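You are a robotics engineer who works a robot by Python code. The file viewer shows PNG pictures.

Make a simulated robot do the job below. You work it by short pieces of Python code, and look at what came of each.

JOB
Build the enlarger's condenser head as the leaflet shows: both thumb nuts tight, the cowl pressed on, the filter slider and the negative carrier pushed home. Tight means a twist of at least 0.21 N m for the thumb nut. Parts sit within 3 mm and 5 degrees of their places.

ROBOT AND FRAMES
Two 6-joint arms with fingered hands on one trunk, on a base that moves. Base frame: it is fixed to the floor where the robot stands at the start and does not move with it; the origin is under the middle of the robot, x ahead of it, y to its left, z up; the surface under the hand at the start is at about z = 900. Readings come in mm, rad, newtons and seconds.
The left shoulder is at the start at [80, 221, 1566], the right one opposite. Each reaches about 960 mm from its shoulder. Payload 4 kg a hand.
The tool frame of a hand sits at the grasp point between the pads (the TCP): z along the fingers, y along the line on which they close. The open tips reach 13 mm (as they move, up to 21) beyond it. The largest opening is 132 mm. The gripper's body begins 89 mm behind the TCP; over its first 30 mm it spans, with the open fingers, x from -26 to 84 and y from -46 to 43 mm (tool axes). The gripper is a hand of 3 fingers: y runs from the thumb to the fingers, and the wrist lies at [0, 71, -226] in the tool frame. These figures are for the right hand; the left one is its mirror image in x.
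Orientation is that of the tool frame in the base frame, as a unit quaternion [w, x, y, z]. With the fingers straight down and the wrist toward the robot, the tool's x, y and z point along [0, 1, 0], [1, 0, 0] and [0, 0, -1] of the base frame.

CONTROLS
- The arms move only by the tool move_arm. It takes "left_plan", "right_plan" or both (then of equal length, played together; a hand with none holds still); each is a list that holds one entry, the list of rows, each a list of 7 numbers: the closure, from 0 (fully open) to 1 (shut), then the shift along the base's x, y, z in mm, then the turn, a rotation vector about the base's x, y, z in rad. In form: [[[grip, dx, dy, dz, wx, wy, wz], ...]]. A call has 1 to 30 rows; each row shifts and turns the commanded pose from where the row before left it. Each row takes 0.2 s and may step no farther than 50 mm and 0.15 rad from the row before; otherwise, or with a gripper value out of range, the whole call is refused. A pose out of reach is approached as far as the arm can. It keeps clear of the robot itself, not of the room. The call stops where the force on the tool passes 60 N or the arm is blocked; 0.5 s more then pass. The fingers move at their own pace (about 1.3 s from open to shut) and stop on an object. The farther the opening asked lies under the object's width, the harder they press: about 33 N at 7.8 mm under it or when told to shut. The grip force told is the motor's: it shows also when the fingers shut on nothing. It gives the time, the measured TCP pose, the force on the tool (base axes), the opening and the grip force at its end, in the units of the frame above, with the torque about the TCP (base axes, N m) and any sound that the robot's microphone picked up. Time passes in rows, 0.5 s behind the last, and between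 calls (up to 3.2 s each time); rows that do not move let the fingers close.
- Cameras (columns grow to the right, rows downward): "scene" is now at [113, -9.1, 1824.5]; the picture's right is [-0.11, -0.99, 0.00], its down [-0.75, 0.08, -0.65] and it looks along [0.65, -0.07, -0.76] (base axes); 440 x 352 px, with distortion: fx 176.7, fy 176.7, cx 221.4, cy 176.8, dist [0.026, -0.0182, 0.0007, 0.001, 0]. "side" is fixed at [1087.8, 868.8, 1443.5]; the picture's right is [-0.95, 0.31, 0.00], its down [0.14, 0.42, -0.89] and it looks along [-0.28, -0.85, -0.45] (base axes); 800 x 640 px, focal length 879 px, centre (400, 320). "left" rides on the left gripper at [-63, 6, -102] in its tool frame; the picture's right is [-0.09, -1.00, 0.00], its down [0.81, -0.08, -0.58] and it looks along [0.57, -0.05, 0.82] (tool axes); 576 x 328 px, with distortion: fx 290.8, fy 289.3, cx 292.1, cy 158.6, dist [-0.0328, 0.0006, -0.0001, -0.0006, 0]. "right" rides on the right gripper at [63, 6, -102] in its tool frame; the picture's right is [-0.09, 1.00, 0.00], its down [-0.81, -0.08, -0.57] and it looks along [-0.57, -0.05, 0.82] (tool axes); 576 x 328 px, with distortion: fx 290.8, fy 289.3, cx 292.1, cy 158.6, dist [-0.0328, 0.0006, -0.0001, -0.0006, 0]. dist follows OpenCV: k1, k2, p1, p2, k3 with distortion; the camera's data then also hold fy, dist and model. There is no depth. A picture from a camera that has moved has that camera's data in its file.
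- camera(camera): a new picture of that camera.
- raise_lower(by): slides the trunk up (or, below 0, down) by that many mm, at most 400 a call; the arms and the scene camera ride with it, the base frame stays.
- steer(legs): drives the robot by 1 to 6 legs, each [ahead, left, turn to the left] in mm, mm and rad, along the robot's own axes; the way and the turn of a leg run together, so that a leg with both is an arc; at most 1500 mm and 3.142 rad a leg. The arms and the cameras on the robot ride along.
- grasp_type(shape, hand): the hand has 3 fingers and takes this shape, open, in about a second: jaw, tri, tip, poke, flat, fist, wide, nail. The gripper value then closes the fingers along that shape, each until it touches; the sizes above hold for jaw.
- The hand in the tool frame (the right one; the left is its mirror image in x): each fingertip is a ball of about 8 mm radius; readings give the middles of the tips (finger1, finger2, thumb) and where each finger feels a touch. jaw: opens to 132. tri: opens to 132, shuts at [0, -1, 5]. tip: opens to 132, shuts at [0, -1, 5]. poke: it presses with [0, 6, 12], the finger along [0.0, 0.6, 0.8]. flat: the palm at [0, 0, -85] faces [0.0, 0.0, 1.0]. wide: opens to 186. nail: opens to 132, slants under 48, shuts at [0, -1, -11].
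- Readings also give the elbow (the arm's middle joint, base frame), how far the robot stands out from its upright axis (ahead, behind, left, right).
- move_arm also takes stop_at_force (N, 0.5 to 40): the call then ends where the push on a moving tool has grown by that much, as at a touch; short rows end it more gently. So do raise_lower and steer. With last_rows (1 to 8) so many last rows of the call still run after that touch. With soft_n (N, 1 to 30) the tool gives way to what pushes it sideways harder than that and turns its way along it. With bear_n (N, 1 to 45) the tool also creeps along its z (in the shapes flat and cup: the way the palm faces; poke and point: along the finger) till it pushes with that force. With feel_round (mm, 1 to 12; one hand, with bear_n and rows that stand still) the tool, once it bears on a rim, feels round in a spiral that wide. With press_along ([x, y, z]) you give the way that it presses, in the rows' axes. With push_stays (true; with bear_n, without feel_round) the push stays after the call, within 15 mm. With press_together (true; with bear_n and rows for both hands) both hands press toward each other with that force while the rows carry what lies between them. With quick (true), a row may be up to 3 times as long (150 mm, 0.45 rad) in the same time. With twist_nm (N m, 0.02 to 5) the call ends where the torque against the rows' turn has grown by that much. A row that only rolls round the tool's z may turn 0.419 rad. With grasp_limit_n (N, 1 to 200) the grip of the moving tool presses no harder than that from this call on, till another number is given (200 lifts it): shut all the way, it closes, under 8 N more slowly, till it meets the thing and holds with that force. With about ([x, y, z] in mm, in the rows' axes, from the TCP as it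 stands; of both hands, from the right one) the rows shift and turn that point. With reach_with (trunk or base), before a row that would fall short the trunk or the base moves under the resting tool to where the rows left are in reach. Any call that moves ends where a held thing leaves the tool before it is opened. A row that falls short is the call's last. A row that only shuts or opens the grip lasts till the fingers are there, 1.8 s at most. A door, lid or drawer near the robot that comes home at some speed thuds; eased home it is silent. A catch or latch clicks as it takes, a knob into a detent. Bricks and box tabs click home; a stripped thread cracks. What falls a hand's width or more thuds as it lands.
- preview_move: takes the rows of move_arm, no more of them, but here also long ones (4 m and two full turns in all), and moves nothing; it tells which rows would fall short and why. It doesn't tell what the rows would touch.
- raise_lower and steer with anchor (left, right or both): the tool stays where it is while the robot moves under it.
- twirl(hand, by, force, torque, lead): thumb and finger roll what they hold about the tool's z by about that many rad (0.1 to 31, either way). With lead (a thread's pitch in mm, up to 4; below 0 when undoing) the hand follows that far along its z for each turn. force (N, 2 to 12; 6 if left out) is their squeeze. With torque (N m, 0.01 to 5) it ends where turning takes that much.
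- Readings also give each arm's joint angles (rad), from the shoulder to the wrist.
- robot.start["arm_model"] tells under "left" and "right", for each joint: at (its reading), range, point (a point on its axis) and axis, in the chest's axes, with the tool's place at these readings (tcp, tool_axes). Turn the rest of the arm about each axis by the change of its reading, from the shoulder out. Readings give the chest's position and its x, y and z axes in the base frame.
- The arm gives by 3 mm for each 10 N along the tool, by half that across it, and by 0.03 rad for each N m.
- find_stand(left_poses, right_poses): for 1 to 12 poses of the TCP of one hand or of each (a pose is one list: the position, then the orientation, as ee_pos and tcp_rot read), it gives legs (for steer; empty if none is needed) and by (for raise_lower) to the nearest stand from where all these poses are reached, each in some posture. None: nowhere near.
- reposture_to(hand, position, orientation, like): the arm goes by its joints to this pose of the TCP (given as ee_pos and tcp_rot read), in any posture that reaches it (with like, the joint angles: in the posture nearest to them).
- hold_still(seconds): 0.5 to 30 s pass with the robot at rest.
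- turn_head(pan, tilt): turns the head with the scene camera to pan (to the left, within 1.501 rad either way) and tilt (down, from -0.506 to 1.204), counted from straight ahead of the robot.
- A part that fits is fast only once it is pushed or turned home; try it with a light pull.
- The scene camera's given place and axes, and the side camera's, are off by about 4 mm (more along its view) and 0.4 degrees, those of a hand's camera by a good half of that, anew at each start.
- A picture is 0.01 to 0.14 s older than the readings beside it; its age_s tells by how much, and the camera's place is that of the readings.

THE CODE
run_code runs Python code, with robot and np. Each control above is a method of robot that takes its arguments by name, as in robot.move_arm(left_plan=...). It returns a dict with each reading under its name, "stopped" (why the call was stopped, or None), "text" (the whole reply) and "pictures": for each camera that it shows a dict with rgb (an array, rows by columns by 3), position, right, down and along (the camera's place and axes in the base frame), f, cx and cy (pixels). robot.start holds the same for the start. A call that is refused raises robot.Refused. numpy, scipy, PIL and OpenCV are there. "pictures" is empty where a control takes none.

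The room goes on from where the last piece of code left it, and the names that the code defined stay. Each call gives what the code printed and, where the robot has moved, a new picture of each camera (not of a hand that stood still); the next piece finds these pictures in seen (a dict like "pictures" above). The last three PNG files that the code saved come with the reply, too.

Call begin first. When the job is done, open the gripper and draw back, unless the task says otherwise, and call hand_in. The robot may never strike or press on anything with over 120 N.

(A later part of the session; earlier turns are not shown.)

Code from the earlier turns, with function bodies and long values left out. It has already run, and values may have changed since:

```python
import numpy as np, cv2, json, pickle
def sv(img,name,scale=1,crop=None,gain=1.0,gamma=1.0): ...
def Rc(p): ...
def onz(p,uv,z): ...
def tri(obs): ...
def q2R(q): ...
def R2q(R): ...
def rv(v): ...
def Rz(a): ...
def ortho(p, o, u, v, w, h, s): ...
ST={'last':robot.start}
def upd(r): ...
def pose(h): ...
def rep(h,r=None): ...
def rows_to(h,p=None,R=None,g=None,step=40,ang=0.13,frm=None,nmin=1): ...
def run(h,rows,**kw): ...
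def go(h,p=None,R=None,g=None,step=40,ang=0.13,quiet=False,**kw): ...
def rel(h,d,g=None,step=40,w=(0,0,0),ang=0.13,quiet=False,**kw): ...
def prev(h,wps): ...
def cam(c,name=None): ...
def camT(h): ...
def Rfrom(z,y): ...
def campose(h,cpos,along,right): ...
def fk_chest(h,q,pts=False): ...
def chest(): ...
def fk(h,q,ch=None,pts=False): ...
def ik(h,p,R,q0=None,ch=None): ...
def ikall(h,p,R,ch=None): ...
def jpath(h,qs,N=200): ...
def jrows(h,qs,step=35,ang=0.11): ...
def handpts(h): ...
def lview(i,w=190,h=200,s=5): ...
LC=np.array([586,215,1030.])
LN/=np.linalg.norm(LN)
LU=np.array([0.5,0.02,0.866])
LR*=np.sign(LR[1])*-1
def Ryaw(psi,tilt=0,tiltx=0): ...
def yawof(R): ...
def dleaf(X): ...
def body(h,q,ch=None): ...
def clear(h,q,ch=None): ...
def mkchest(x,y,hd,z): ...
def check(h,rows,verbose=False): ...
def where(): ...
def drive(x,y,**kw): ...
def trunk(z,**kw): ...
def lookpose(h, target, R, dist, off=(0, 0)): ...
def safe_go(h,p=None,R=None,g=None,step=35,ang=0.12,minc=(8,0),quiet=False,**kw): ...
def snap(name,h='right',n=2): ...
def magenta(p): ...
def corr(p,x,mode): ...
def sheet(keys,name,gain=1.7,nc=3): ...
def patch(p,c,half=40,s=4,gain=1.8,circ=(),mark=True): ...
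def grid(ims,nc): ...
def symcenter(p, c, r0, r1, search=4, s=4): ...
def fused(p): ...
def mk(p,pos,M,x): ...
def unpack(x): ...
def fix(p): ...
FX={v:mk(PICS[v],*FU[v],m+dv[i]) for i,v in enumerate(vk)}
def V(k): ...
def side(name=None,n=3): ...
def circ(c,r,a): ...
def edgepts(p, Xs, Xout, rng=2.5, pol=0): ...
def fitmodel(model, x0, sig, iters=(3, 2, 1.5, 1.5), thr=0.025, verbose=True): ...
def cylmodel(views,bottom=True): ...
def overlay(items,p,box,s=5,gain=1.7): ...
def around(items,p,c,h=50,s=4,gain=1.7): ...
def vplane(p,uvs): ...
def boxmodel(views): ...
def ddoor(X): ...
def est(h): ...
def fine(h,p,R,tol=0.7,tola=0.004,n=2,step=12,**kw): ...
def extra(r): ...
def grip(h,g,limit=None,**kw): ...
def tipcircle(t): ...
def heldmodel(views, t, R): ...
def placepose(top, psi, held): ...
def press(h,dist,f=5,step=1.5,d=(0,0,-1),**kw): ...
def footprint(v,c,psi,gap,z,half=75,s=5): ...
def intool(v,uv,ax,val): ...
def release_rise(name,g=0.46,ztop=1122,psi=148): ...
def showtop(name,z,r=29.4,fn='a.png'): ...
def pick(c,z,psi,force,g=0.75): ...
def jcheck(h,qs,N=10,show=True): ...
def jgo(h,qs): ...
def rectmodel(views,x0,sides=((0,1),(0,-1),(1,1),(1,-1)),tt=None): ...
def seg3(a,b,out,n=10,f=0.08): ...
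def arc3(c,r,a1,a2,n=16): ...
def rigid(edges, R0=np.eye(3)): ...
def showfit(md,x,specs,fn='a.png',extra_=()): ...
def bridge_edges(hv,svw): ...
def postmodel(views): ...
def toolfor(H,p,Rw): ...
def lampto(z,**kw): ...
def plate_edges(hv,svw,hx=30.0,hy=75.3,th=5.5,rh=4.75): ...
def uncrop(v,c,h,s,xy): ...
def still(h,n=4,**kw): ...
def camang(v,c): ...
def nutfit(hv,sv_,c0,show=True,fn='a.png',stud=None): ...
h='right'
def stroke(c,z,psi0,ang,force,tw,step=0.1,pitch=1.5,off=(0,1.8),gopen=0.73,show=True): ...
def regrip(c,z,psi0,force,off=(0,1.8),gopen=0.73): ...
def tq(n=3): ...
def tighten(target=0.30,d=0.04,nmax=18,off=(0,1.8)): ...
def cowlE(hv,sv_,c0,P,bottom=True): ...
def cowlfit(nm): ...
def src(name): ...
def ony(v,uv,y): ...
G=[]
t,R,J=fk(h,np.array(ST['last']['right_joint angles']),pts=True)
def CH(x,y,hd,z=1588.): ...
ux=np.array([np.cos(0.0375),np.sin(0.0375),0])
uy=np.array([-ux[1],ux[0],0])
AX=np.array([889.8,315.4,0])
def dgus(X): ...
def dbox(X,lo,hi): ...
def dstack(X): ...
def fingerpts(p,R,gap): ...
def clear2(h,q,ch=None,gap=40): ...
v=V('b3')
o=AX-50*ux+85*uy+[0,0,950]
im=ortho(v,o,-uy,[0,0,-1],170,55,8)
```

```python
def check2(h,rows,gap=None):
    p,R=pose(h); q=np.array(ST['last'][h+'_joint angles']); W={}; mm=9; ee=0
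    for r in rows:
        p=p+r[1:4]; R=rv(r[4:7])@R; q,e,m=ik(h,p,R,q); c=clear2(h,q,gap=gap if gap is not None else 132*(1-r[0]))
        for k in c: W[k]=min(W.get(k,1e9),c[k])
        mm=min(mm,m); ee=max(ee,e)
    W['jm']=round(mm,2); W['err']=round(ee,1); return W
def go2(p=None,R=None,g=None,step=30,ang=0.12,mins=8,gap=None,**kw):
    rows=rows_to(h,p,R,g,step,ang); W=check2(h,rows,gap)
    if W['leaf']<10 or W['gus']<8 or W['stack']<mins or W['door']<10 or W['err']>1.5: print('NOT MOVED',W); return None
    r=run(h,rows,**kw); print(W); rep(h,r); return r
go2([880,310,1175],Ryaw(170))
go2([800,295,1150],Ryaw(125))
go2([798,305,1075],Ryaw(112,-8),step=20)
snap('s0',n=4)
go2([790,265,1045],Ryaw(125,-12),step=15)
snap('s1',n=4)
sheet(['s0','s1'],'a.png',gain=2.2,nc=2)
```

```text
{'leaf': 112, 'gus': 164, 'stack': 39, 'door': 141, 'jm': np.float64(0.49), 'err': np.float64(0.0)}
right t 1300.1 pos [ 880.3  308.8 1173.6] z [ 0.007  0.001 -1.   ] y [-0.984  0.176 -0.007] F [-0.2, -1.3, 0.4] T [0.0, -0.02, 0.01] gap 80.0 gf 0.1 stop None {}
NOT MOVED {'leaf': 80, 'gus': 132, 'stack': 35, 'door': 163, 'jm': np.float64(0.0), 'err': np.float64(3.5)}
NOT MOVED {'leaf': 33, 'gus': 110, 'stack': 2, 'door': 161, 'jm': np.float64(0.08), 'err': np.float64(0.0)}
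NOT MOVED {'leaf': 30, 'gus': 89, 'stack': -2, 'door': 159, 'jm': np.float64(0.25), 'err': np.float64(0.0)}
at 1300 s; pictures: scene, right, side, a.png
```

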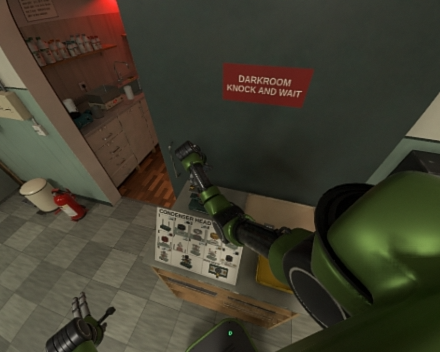

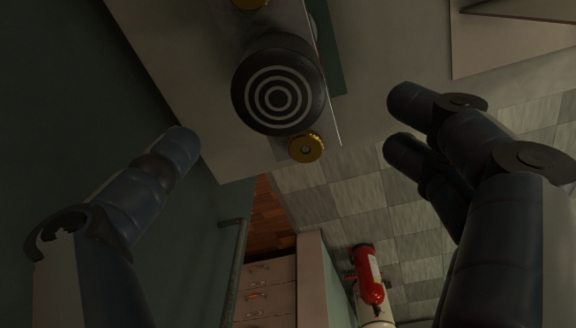

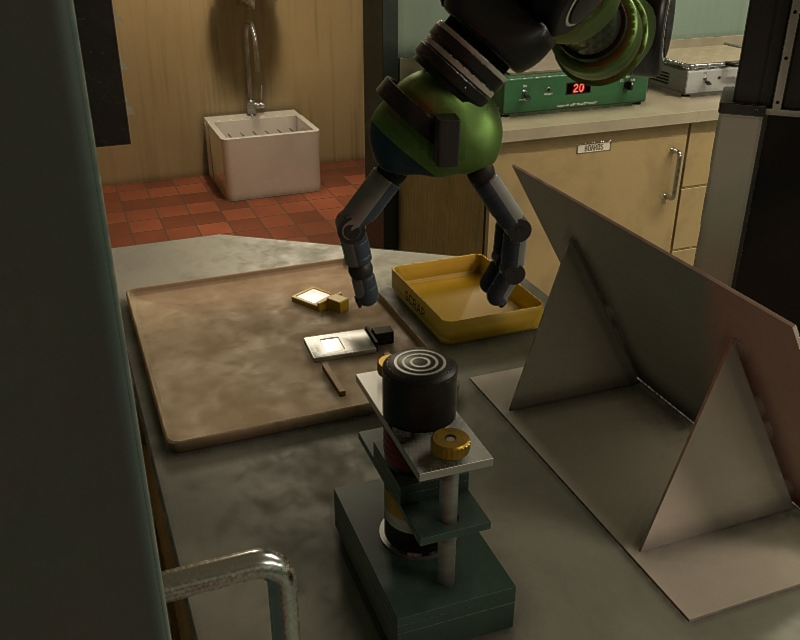

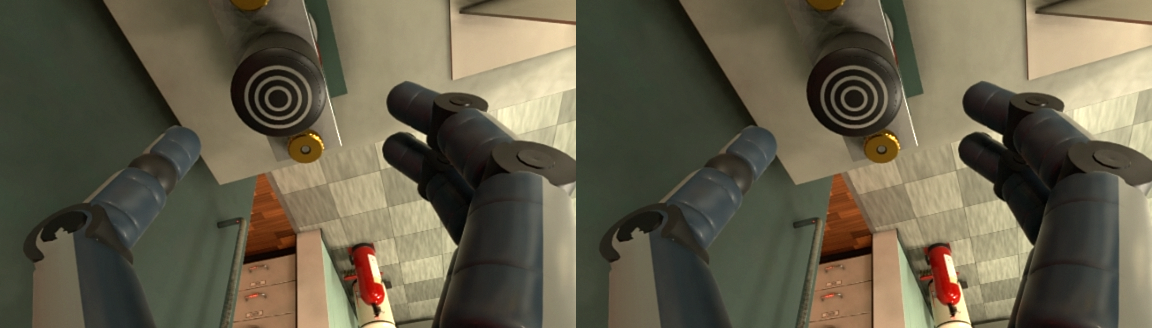

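```python
FX.pop('s0',None); FX.pop('s1',None)
ok=go2([790,295,1150],Ryaw(148))
if ok: ok=go2([790,300,1100],Ryaw(135,-5),step=20)
if ok: ok=go2([798,305,1070],Ryaw(112,-8),step=15)
if ok: snap('s0',n=4)
if ok: ok=go2([790,265,1045],Ryaw(125,-12),step=15)
if ok: 
    snap('s1',n=4)
    sv(np.vstack([V('s0')['rgb'],V('s1')['rgb']]),'a.png',scale=2.2,gain=2.4)
```

```text
{'leaf': 55, 'gus': 116, 'stack': 31, 'door': 174, 'jm': np.float64(0.17), 'err': np.float64(0.0)}
right t 1301.9 pos [ 787.1  296.5 1151.6] z [-0.007 -0.004 -1.   ] y [-0.847  0.531  0.004] F [-1.0, -0.4, 0.0] T [0.04, -0.01, -0.03] gap 80.0 gf 0.0 stop None {}
{'leaf': 50, 'gus': 95, 'stack': 31, 'door': 256, 'jm': np.float64(0.17), 'err': np.float64(0.0)}
right t 1303.1 pos [ 792.2  299.8 1099.2] z [ 0.062  0.065 -0.996] y [-0.707  0.707  0.002] F [0.6, 0.2, 0.6] T [-0.01, 0.0, -0.01] gap 80.0 gf 0.1 stop None {}
{'leaf': 32, 'gus': 99, 'stack': 30, 'door': 265, 'jm': np.float64(0.09), 'err': np.float64(0.0)}
right t 1304.5 pos [ 797.   305.1 1069.8] z [ 0.127  0.047 -0.991] y [-0.377  0.926 -0.004] F [-0.5, 0.0, 0.4] T [0.02, 0.02, -0.01] gap 80.0 gf 0.0 stop None {}
{'leaf': 28, 'gus': 89, 'stack': 34, 'door': 278, 'jm': np.float64(0.12), 'err': np.float64(0.0)}
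right t 1305.7 pos [ 790.4  264.4 1045.7] z [ 0.173  0.121 -0.978] y [-0.572  0.82   0.001] F [0.0, 0.3, -1.0] T [-0.04, -0.01, 0.03] gap 80.0 gf 0.1 stop None {}
at 1306 s; pictures: scene, right, side, a.png
```

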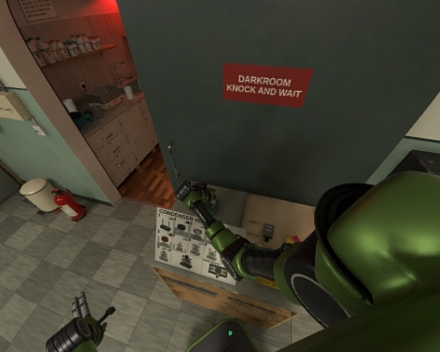

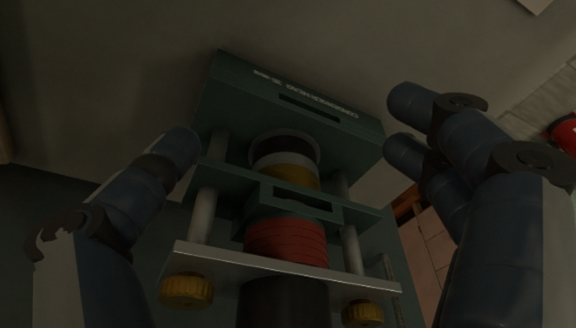

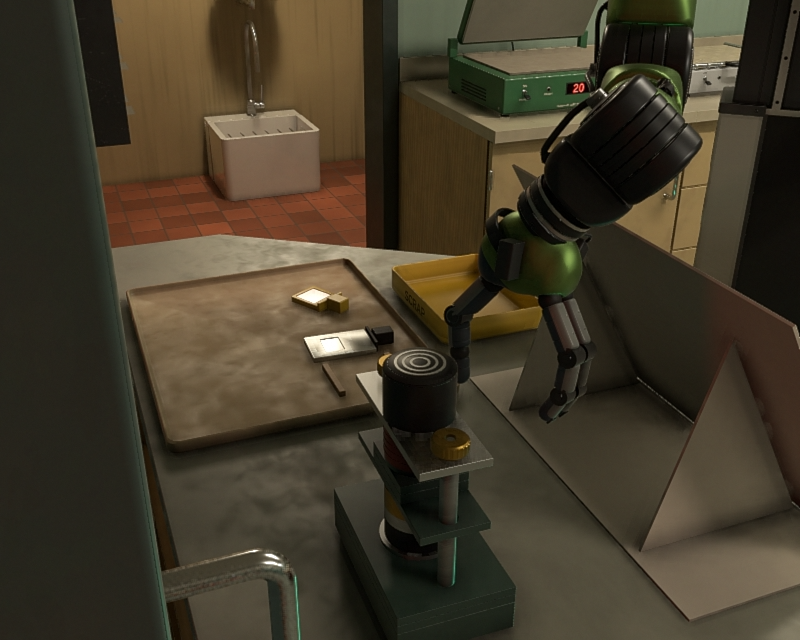

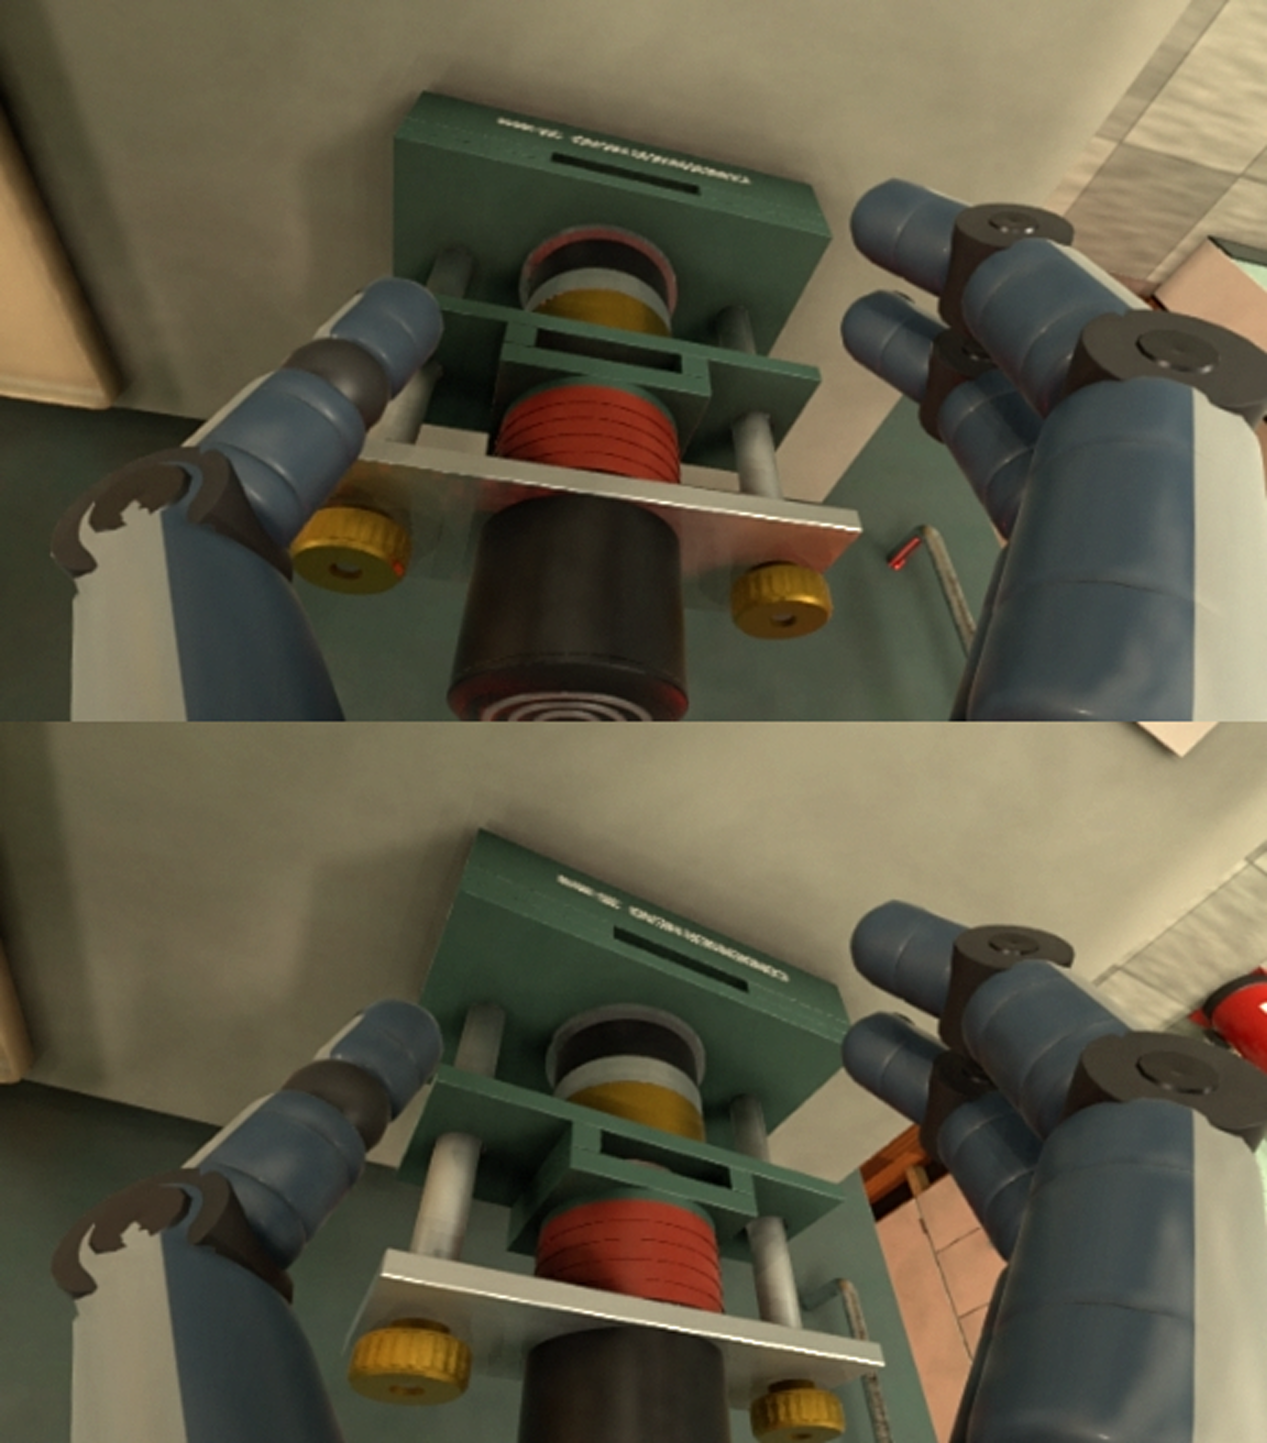

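```python
def rectE(v,xf,yc,hw,z0,z1,pol=1,n=(14,4)):
    return [(v,seg3([xf,yc-hw,z0],[xf,yc+hw,z0],[0,0,-1],n[0]),pol),(v,seg3([xf,yc-hw,z1],[xf,yc+hw,z1],[0,0,1],n[0]),pol),
            (v,seg3([xf,yc-hw,z0],[xf,yc-hw,z1],[0,-1,0],n[1],0.25),pol),(v,seg3([xf,yc+hw,z0],[xf,yc+hw,z1],[0,1,0],n[1],0.25),pol)]
def baseE(P,views=('s0','s1','b3')):
    hx,hy,zt,hw,z0,z1,bx,bw,b0,b1,by=P; E=[]
    for v in views:
        E+=rectE(v,-hx,0,hw,z0,z1)
        E+=[(v,seg3([-hx,-hy,zt],[-hx,hy,zt],[0,0,1],14),0),(v,seg3([-hx,-hy,900.3],[-hx,hy,900.3],[0,0,-1],14),1),(v,seg3([-hx,hy,900.3],[-hx,hy,zt],[0,1,0],6),1)]
        if v!='b3': E+=rectE(v,-bx,by,bw,b0,b1)
        if v=='s0': E+=[(v,seg3([-hx,-hy,zt],[0,-hy,zt],[0,-1,0],8),1),(v,seg3([-hx,hy,zt],[0,hy,zt],[0,1,0],8),1)]
    for v in ('b0','b1','b2'):
        E+=[(v,seg3([hx,-hy,zt],[hx,hy,zt],[1,0,0],10),1),(v,seg3([-hx,hy,zt],[hx,hy,zt],[0,1,0],10),1)]
    E+=[('b1',seg3([-hx,-hy,zt],[-hx,hy,zt],[-1,0,0],10),1),('b1',seg3([-hx,-hy,zt],[hx,-hy,zt],[0,-1,0],10),1)]
    v='w7s'
    E+=[(v,seg3([-hx,-10,zt],[-hx,hy,zt],[-1,0,0],10),1),(v,seg3([-hx,hy,900.3],[-hx,hy,zt],[-1,0,0],8),1),(v,seg3([hx,-hy,zt],[hx,-hy,900.3],[1,0,0],8),1),(v,seg3([-hx,hy,zt],[hx,hy,zt],[0,1,0],10),0)]
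    return E
md=lambda x: rigid(baseE(x[6:]))(x[:6])
x0=[889.8,315.4,0,0,0,0.0375, 50.5,85,944.3,29.7,928,936, 29,23.5,1007,1016.3,0]
x=fitmodel(md,x0,np.array([1,1,.001,1e-4,1e-4,.01, 1.5,1.5,1,1,3,3, 1,1,2,2,1]),iters=(3,2,1.5,1.2),thr=0.008)
BX=x.copy()
showfit(md,x,[('s0',[850,315,970],100,4.3,3),('s1',[850,315,970],100,4.3,3)] if False else [('s0',[850,315,975],108,4,3),('s1',[850,315,975],108,4,3)],'a.png')
```

```text
[ 889.965  315.149    0.      -0.       0.       0.034   49.791   85.11   944.647   29.775  929.478  935.962   29.731   23.646 1008.764 1017.667    0.26 ] n 337 of 414 med 0.21
at 1306 s; pictures: a.png
```

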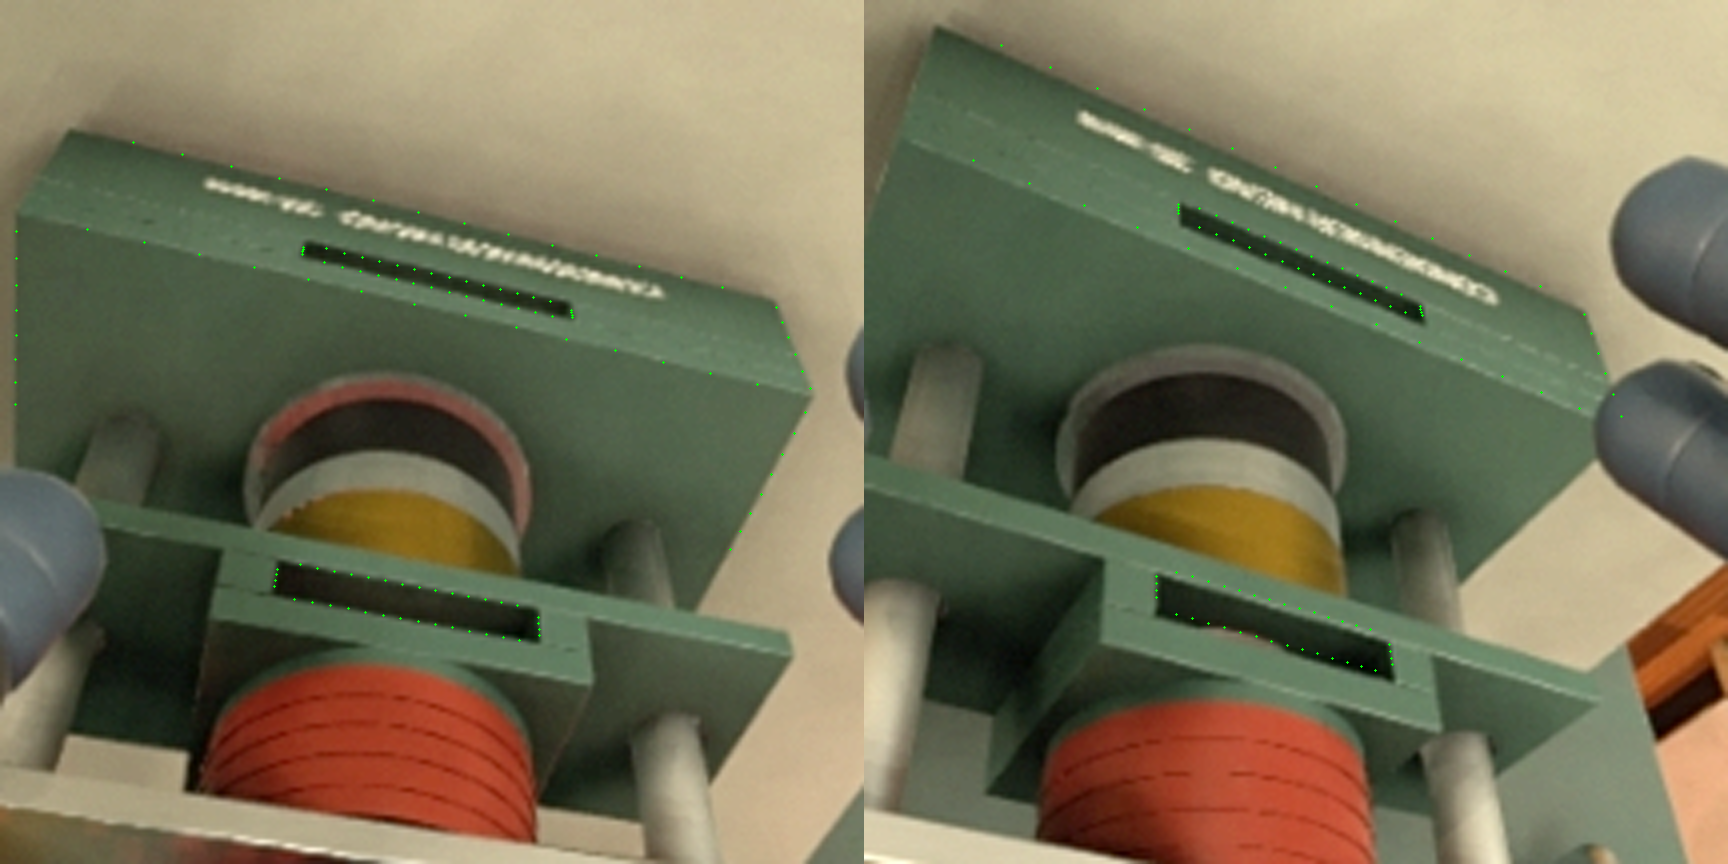

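```python
ok=go2([800,215,1090],Ryaw(130),step=20)
if ok: ok=go2([880,60,1110],Ryaw(125),step=30)
if ok:
    drive(165,-175)
    print(est(h)[0])
    for p,ps in [((830,-100,1000),90),((795,-100,920),90),((850,-90,980),130),((825,-210,920),35),((850,-240,990),35)]:
        q,e,m=ik(h,np.array(p,float),Ryaw(ps)); print(p,ps,round(e,1),round(m,2),clear2(h,q,gap=60))
```

```text
{'leaf': 31, 'gus': 100, 'stack': 40, 'door': 260, 'jm': np.float64(0.1), 'err': np.float64(0.0)}
right t 1307.0 pos [ 799.9  215.7 1090.8] z [-0.004  0.005 -1.   ] y [-0.643  0.766  0.006] F [1.1, 0.0, 0.3] T [0.0, 0.0, -0.03] gap 80.0 gf 0.0 stop None {}
{'leaf': 57, 'gus': 120, 'stack': 57, 'door': 193, 'jm': np.float64(0.11), 'err': np.float64(0.0)}
right t 1308.8 pos [ 878.9   59.7 1107.7] z [ 0.004 -0.005 -1.   ] y [-0.576  0.817 -0.006] F [0.7, 0.4, 0.8] T [0.01, -0.03, -0.04] gap 80.0 gf 0.0 stop None {}
drive None [162.8, -177.3, 0.886] [169.5, -170.5, 1586.3] [604.0, 290.0, 348.0, 521.0]
[ 842.848  -48.908 1107.132]
(830, -100, 1000) 90 0.0 0.09 {'leaf': 80, 'gus': 188, 'stack': 248, 'door': 239}
(795, -100, 920) 90 0.0 0.24 {'leaf': 46, 'gus': 140, 'stack': 226, 'door': 274}
(850, -90, 980) 130 0.0 0.55 {'leaf': 67, 'gus': 171, 'stack': 249, 'door': 232}
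(825, -210, 920) 35 0.0 0.01 {'leaf': 157, 'gus': 251, 'stack': 356, 'door': 193}
(850, -240, 990) 35 35.9 0.0 {'leaf': 186, 'gus': 290, 'stack': 404, 'door': 181}
at 1311 s; pictures: scene, right, left, side
```

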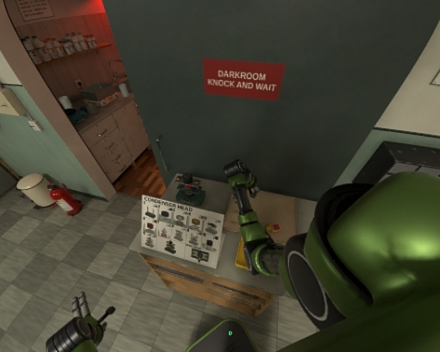

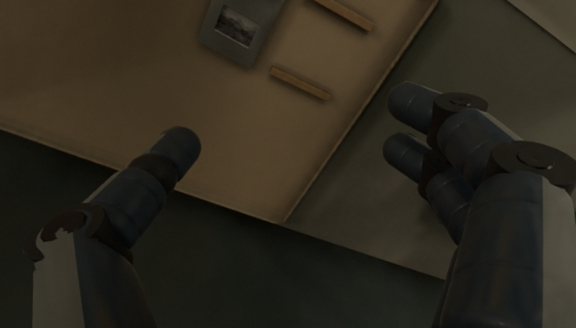

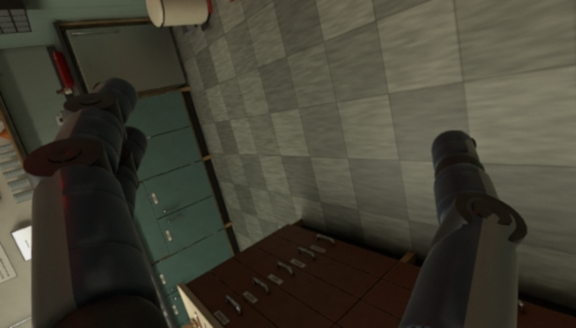

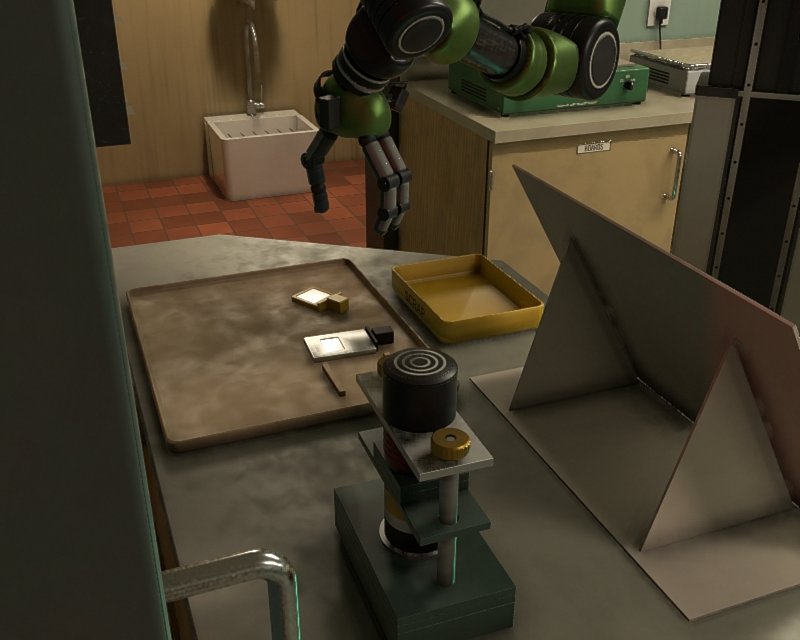

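```python
ok=go2([835,-90,965],Ryaw(150,-10),g=0.0,step=25)
if ok: snap('r0',n=4)
if ok: ok=go2([815,-100,975],Ryaw(92),step=25)
if ok: snap('r1',n=4)
if ok: ok=go2([790,-100,950],Ryaw(92),step=15)
if ok:
    snap('r2',n=4); side('r2s',3)
    sv(np.vstack([V(k)['rgb'][:260,100:480] for k in ('r0','r1')]),'a.png',scale=3,gain=2.6)
    sv(V('r2')['rgb'][:260,100:480],'b.png',scale=3,gain=2.6)
    sv(around([],V('w7s'),[840,-100,915],60,10,1.6),'c.png')
```

```text
{'leaf': 66, 'gus': 137, 'stack': 218, 'door': 207, 'jm': np.float64(0.29), 'err': np.float64(0.0)}
right t 1312.7 pos [830.5 -89.9 967.2] z [ 0.084  0.15  -0.985] y [-0.867  0.498  0.002] F [0.4, -0.2, -0.5] T [0.0, 0.0, 0.01] gap 130.5 gf 0.0 stop None {}
{'leaf': 55, 'gus': 133, 'stack': 232, 'door': 219, 'jm': np.float64(0.15), 'err': np.float64(0.0)}
right t 1315.6 pos [ 816.8 -101.   974.9] z [ 0.01  -0.004 -1.   ] y [-0.032  0.999 -0.004] F [-0.2, 0.0, -0.3] T [0.02, 0.01, -0.05] gap 130.5 gf 0.0 stop None {}
{'leaf': 47, 'gus': 125, 'stack': 229, 'door': 265, 'jm': np.float64(0.16), 'err': np.float64(0.0)}
right t 1316.7 pos [790.2 -99.1 948.6] z [ 0.  0. -1.] y [-0.034  0.999  0.   ] F [0.4, 0.9, 0.0] T [0.02, -0.03, 0.02] gap 130.5 gf 0.0 stop None {}
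at 1317 s; pictures: scene, right, side, a.png, b.png, c.png
```

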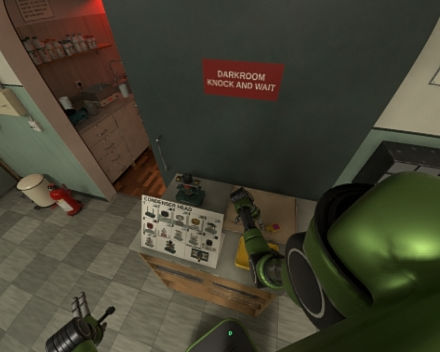

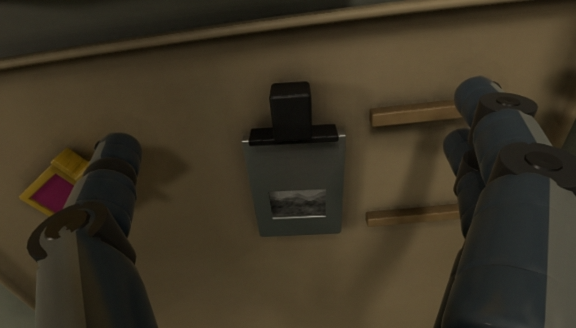

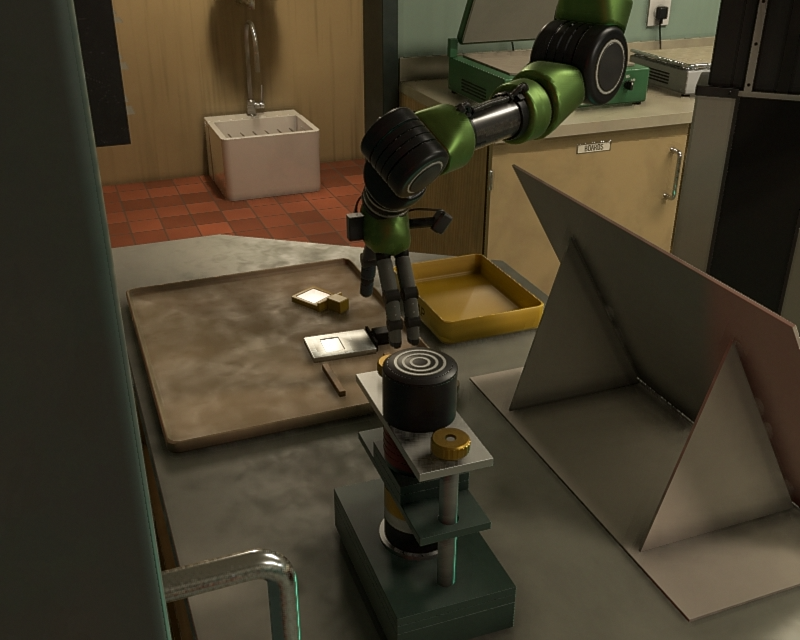

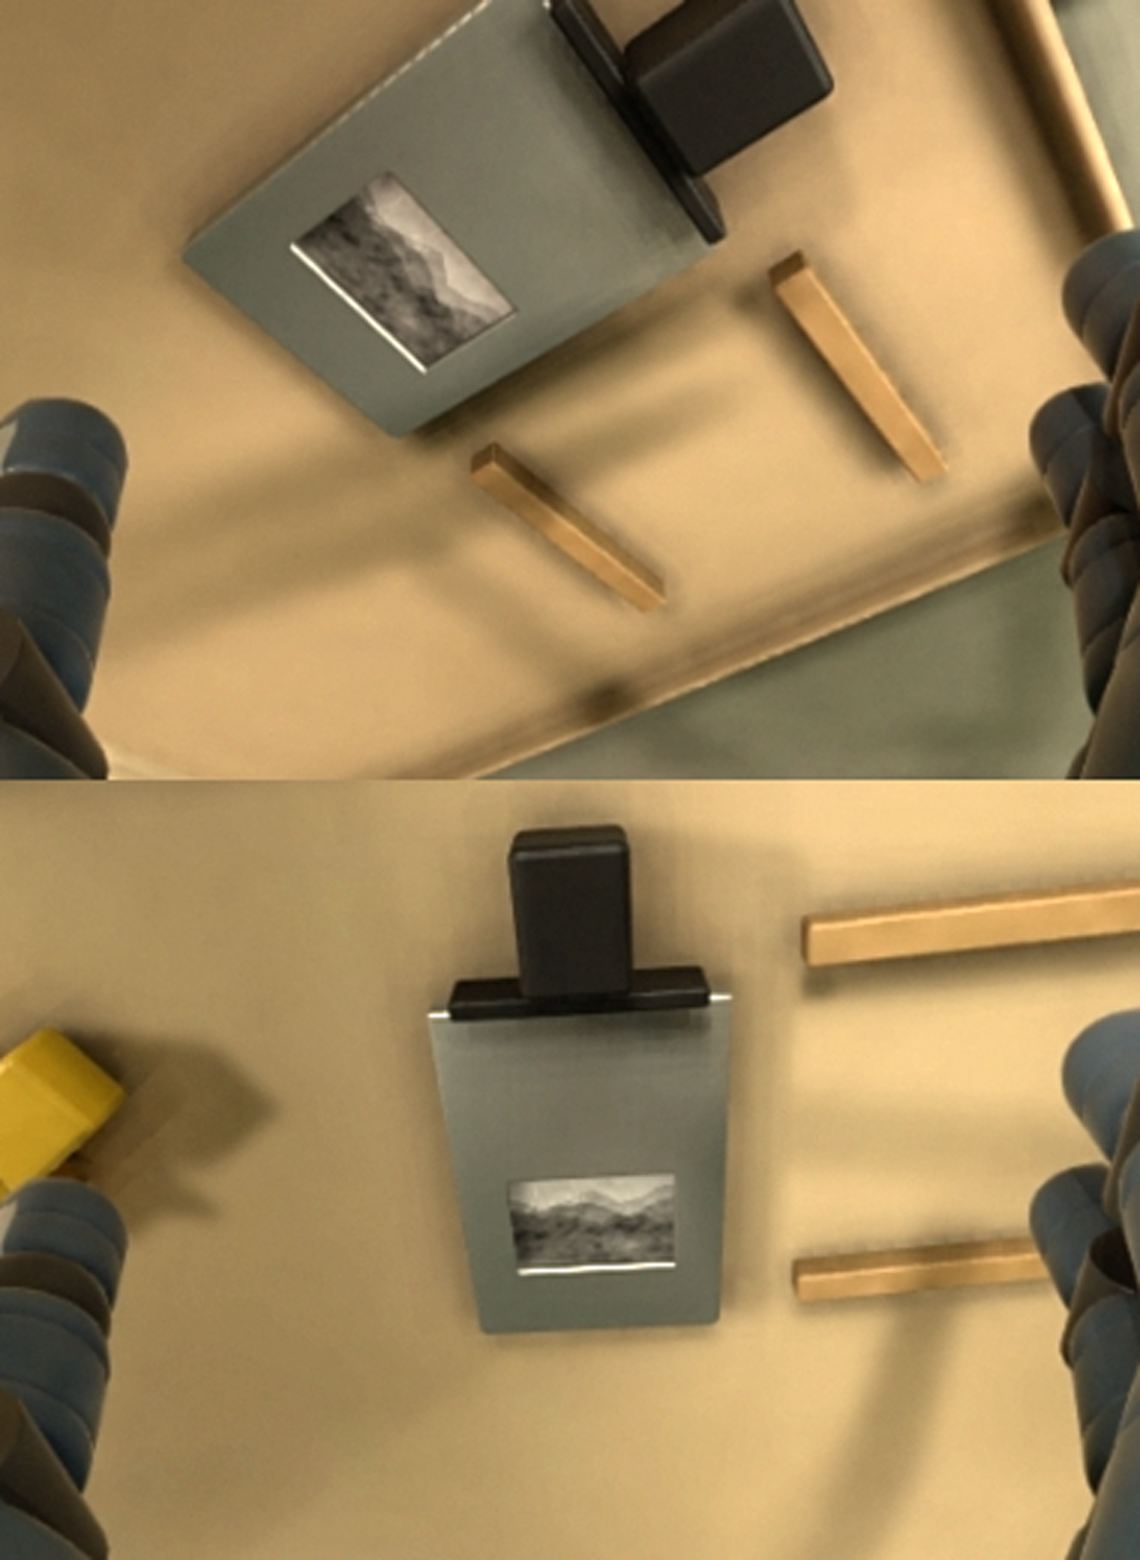

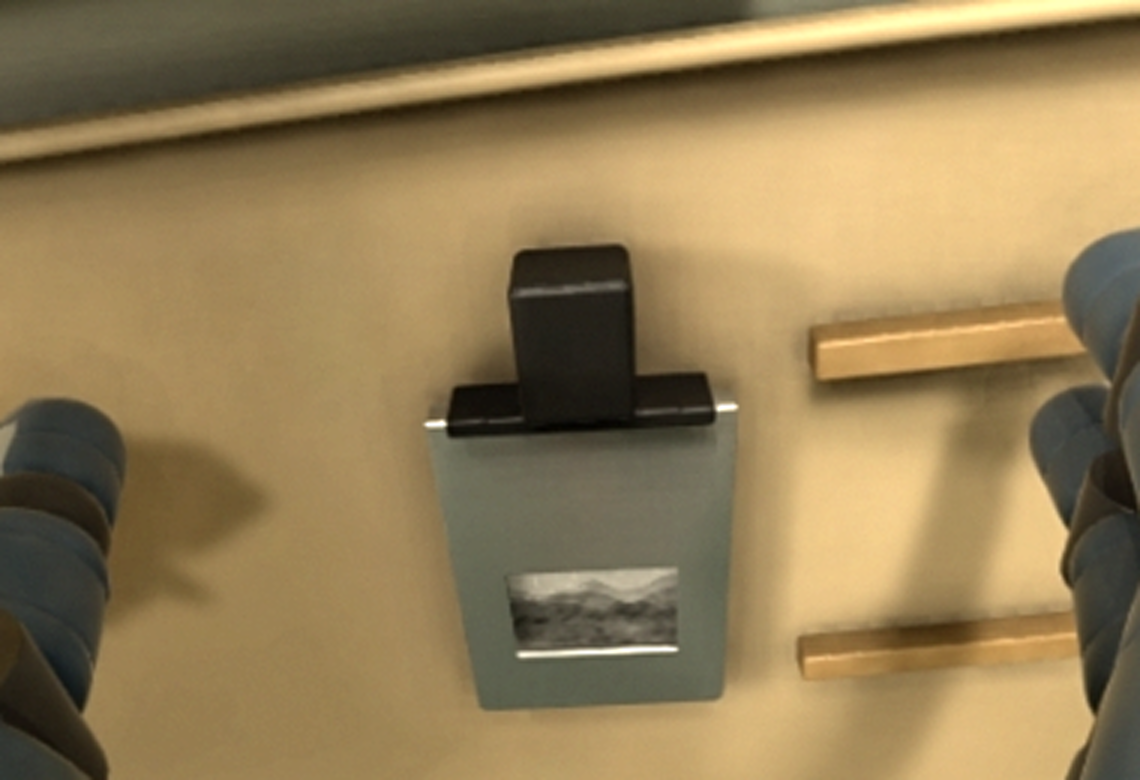

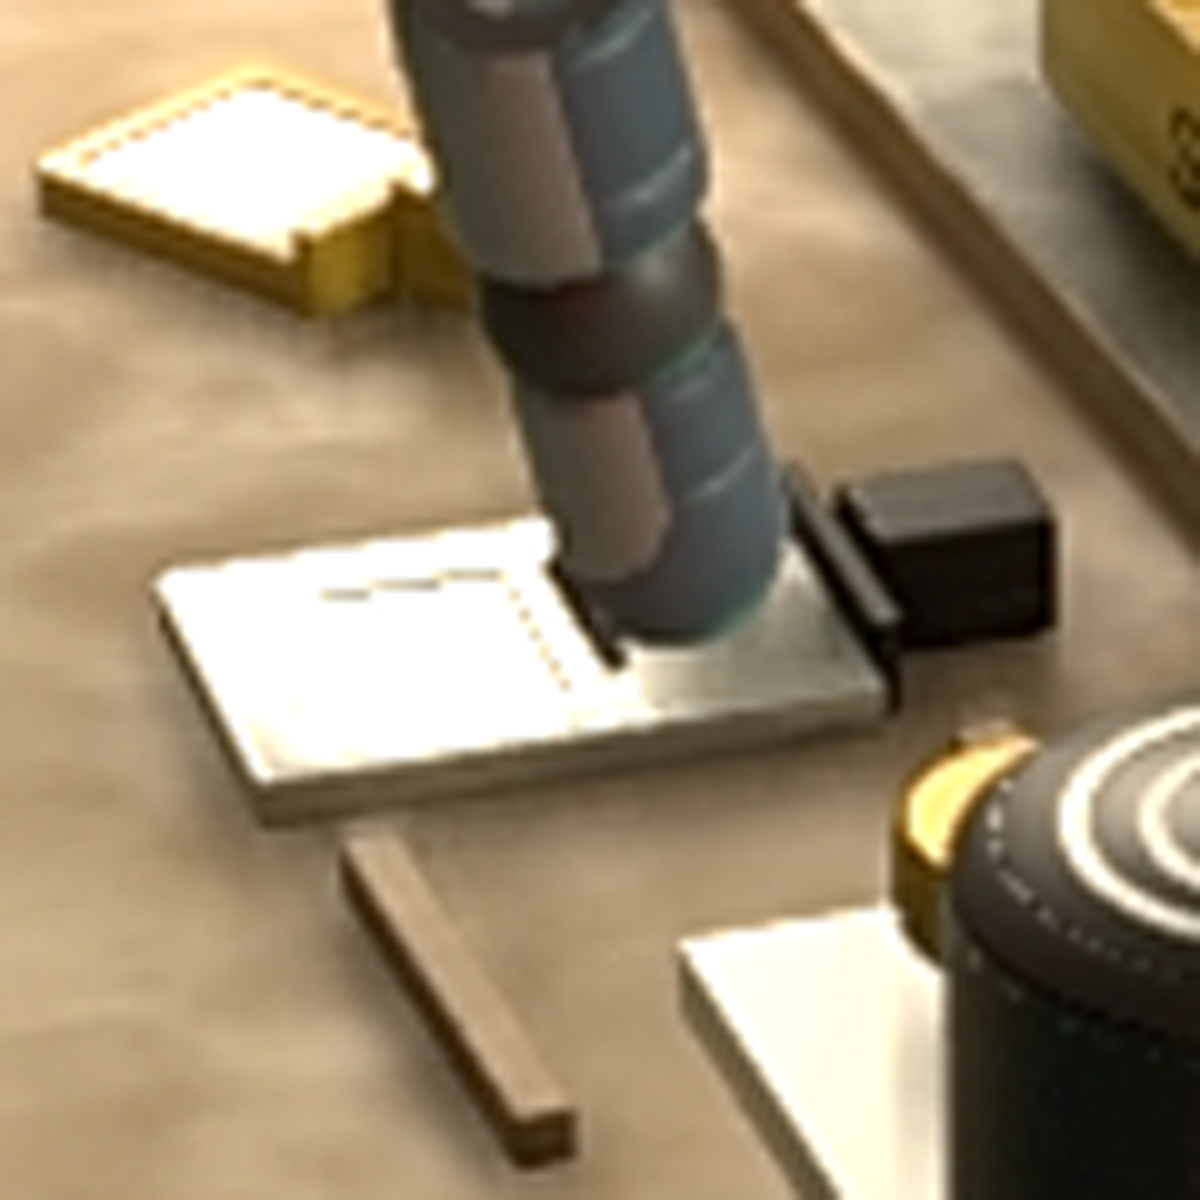

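```python
def boxE(v,lo,hi,campos,faces='sil',n=8,pol=1,skip=()):
    # silhouette edges of an axis-aligned box in the part frame; campos in the part frame
    lo=np.array(lo,float); hi=np.array(hi,float); E=[]; c=(lo+hi)/2
    for ax in range(3):
        o=[i for i in range(3) if i!=ax]
        for s0 in (0,1):
            for s1 in (0,1):
                p=np.zeros(3); p[o[0]]=(lo,hi)[s0][o[0]]; p[o[1]]=(lo,hi)[s1][o[1]]
                v0=(campos[o[0]]-p[o[0]])*(2*s0-1)>0; v1=(campos[o[1]]-p[o[1]])*(2*s1-1)>0
                if v0!=v1 and (ax,s0,s1) not in skip:
                    A=p.copy();B=p.copy();A[ax]=lo[ax];B[ax]=hi[ax]; out=np.zeros(3); out[o[0]]=2*s0-1; out[o[1]]=2*s1-1
                    E.append((v,seg3(A,B,out*.7,n,0.15),pol))
    return E
def carE(views,P,o,yaw,sidev=()):
    L,w,th,ft,fw,fh,hl,hw,hh,hb,w0,w1,ww=P; E=[]
    for v in list(views)+list(sidev):
        cp=Rz(yaw).T@(np.array(V(v)['position'])-o); pol=1 if v in views else 0
        E+=boxE(v,(0,-w,-th),(L,w,0),cp,n=10,pol=pol,skip=[(1,0,0),(1,0,1),(2,0,0),(2,0,1)])
        E+=boxE(v,(-ft-hl,-hw,-hb),(-ft,hw,hh),cp,n=6,skip=[(1,1,0),(1,1,1),(2,1,0),(2,1,1)])
        if v in views:
            E+=[(v,seg3([0,-fw,fh],[0,fw,fh],[1,0,0],10),1)] if cp[0]<-3 else []
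            E+=[(v,seg3([w0,-ww,0],[w0,ww,0],[-1,0,0],8),-1)]
    return E
o=np.array([811,-100,912.]); 
md=lambda x: rigid(carE(['r0','r1','r2'],x[6:],o,0.01,['na16s']))(x[:6])
x0=list(o)+[0,0,0.01, 82,29,6,3,25,7,24,10,13,6,38,62,18]
showfit(md,np.array(x0),[('r1',[835,-100,915],108,4,2.6),('r2',[835,-100,915],108,4,2.6)],'b.png')
x=fitmodel(md,x0,np.array([3,3,3,.002,.03,.03, 3,2,2,.01,1,3,3,2,3,3,3,1,1]),iters=(5,3,2,1.5,1.2),thr=0.008)
showfit(md,x,[('r1',[835,-100,915],108,4,2.6),('r2',[835,-100,915],108,4,2.6)],'a.png')
showfit(md,x,[('r0',[835,-100,915],108,4,2.6),('na16s',[835,-100,915],54,8,1.4)],'c.png')
```

```text
Traceback (most recent call last):
  File "code139", line 29, in <module>
    x=fitmodel(md,x0,np.array([3,3,3,.002,.03,.03, 3,2,2,.01,1,3,3,2,3,3,3,1,1]),iters=(5,3,2,1.5,1.2),thr=0.008)
  File "code25", line 33, in fitmodel
    s=least_squares(f,x,loss='cauchy'); x=s.x
  File "code25", line 32, in f
    def f(x): return np.r_[np.concatenate([((proj(p,A)-e[0])*e[1]).sum(1)*(e[2]>thr) for (p,A,B,pol),e in zip(model(x),E)])/0.5,(x-x0)/sig]
                                             ~~~~~~~~~^~~~~
ValueError: operands could not be broadcast together with shapes (10,2) (6,2)
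at 1317 s; pictures: b.png
```

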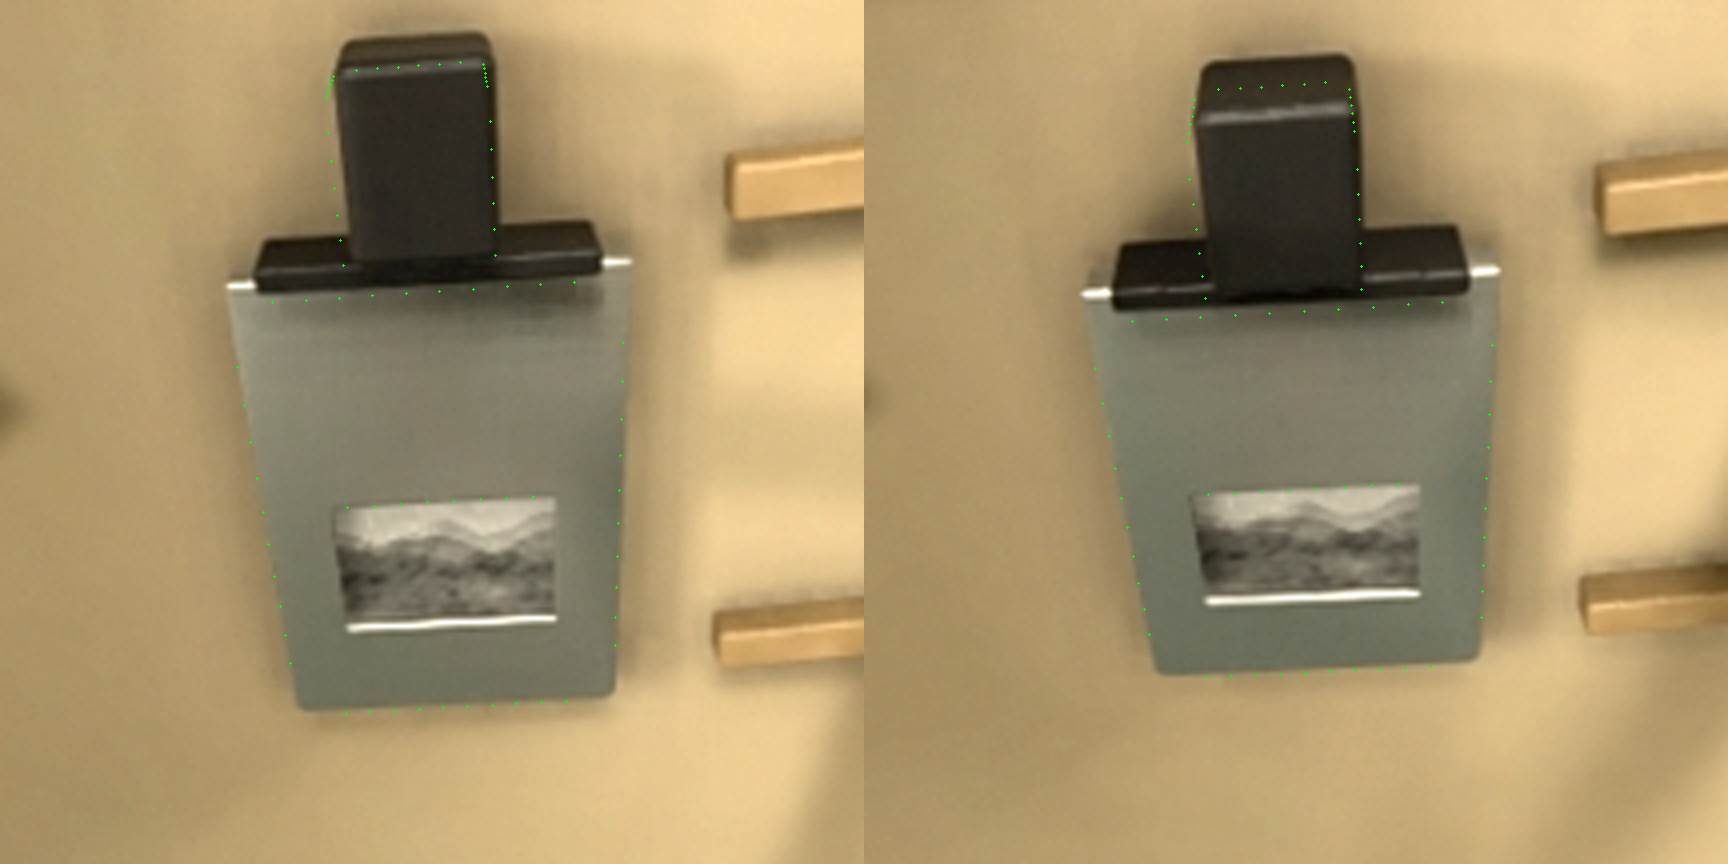

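```python
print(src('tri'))
def P_(k,u,v): return (V(k),((u+.5)/3-.5+100,(v+.5)/3-.5))
for nm,obs in dict(h_rear_p=[('r0',832,88),('r1',630,66),('r2',632,285)],h_front_p=[('r0',697,176),('r1',633,213),('r2',635,421)],h_front_m=[('r0',632,80),('r1',522,217),('r2',523,426)],
    fl_p=[('r0',712,246),('r1',710,226),('r2',715,423)],tip_m=[('r0',182,260),('r1',481,554),('r2',479,710)],tip_p=[('r0',399,439),('r1',720,543),('r2',724,698)],
    win_rear_p=[('r0',519,312),('r1',676,394),('r2',679,567)],win_rear_m=[('r0',388,170),('r1',509,400),('r2',507,574)]).items():
    print(nm,tri([P_(*o_) for o_ in obs]))
```

```text
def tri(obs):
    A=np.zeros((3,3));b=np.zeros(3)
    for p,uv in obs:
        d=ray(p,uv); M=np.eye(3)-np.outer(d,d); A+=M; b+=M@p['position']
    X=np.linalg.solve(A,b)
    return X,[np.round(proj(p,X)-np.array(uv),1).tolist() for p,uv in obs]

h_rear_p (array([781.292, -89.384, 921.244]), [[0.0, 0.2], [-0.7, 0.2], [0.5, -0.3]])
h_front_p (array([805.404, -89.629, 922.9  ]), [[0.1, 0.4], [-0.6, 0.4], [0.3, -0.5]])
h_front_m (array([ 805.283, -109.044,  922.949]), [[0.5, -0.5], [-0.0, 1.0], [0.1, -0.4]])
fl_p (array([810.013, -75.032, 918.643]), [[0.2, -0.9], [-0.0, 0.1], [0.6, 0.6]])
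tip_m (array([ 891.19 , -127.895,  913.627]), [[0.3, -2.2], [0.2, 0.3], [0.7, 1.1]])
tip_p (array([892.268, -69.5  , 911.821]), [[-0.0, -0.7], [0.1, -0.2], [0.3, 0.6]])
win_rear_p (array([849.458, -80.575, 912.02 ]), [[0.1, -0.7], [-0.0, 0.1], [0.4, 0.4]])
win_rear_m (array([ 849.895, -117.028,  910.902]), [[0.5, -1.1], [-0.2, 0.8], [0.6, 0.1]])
at 1317 s; pictures: none, as the robot has not moved
```

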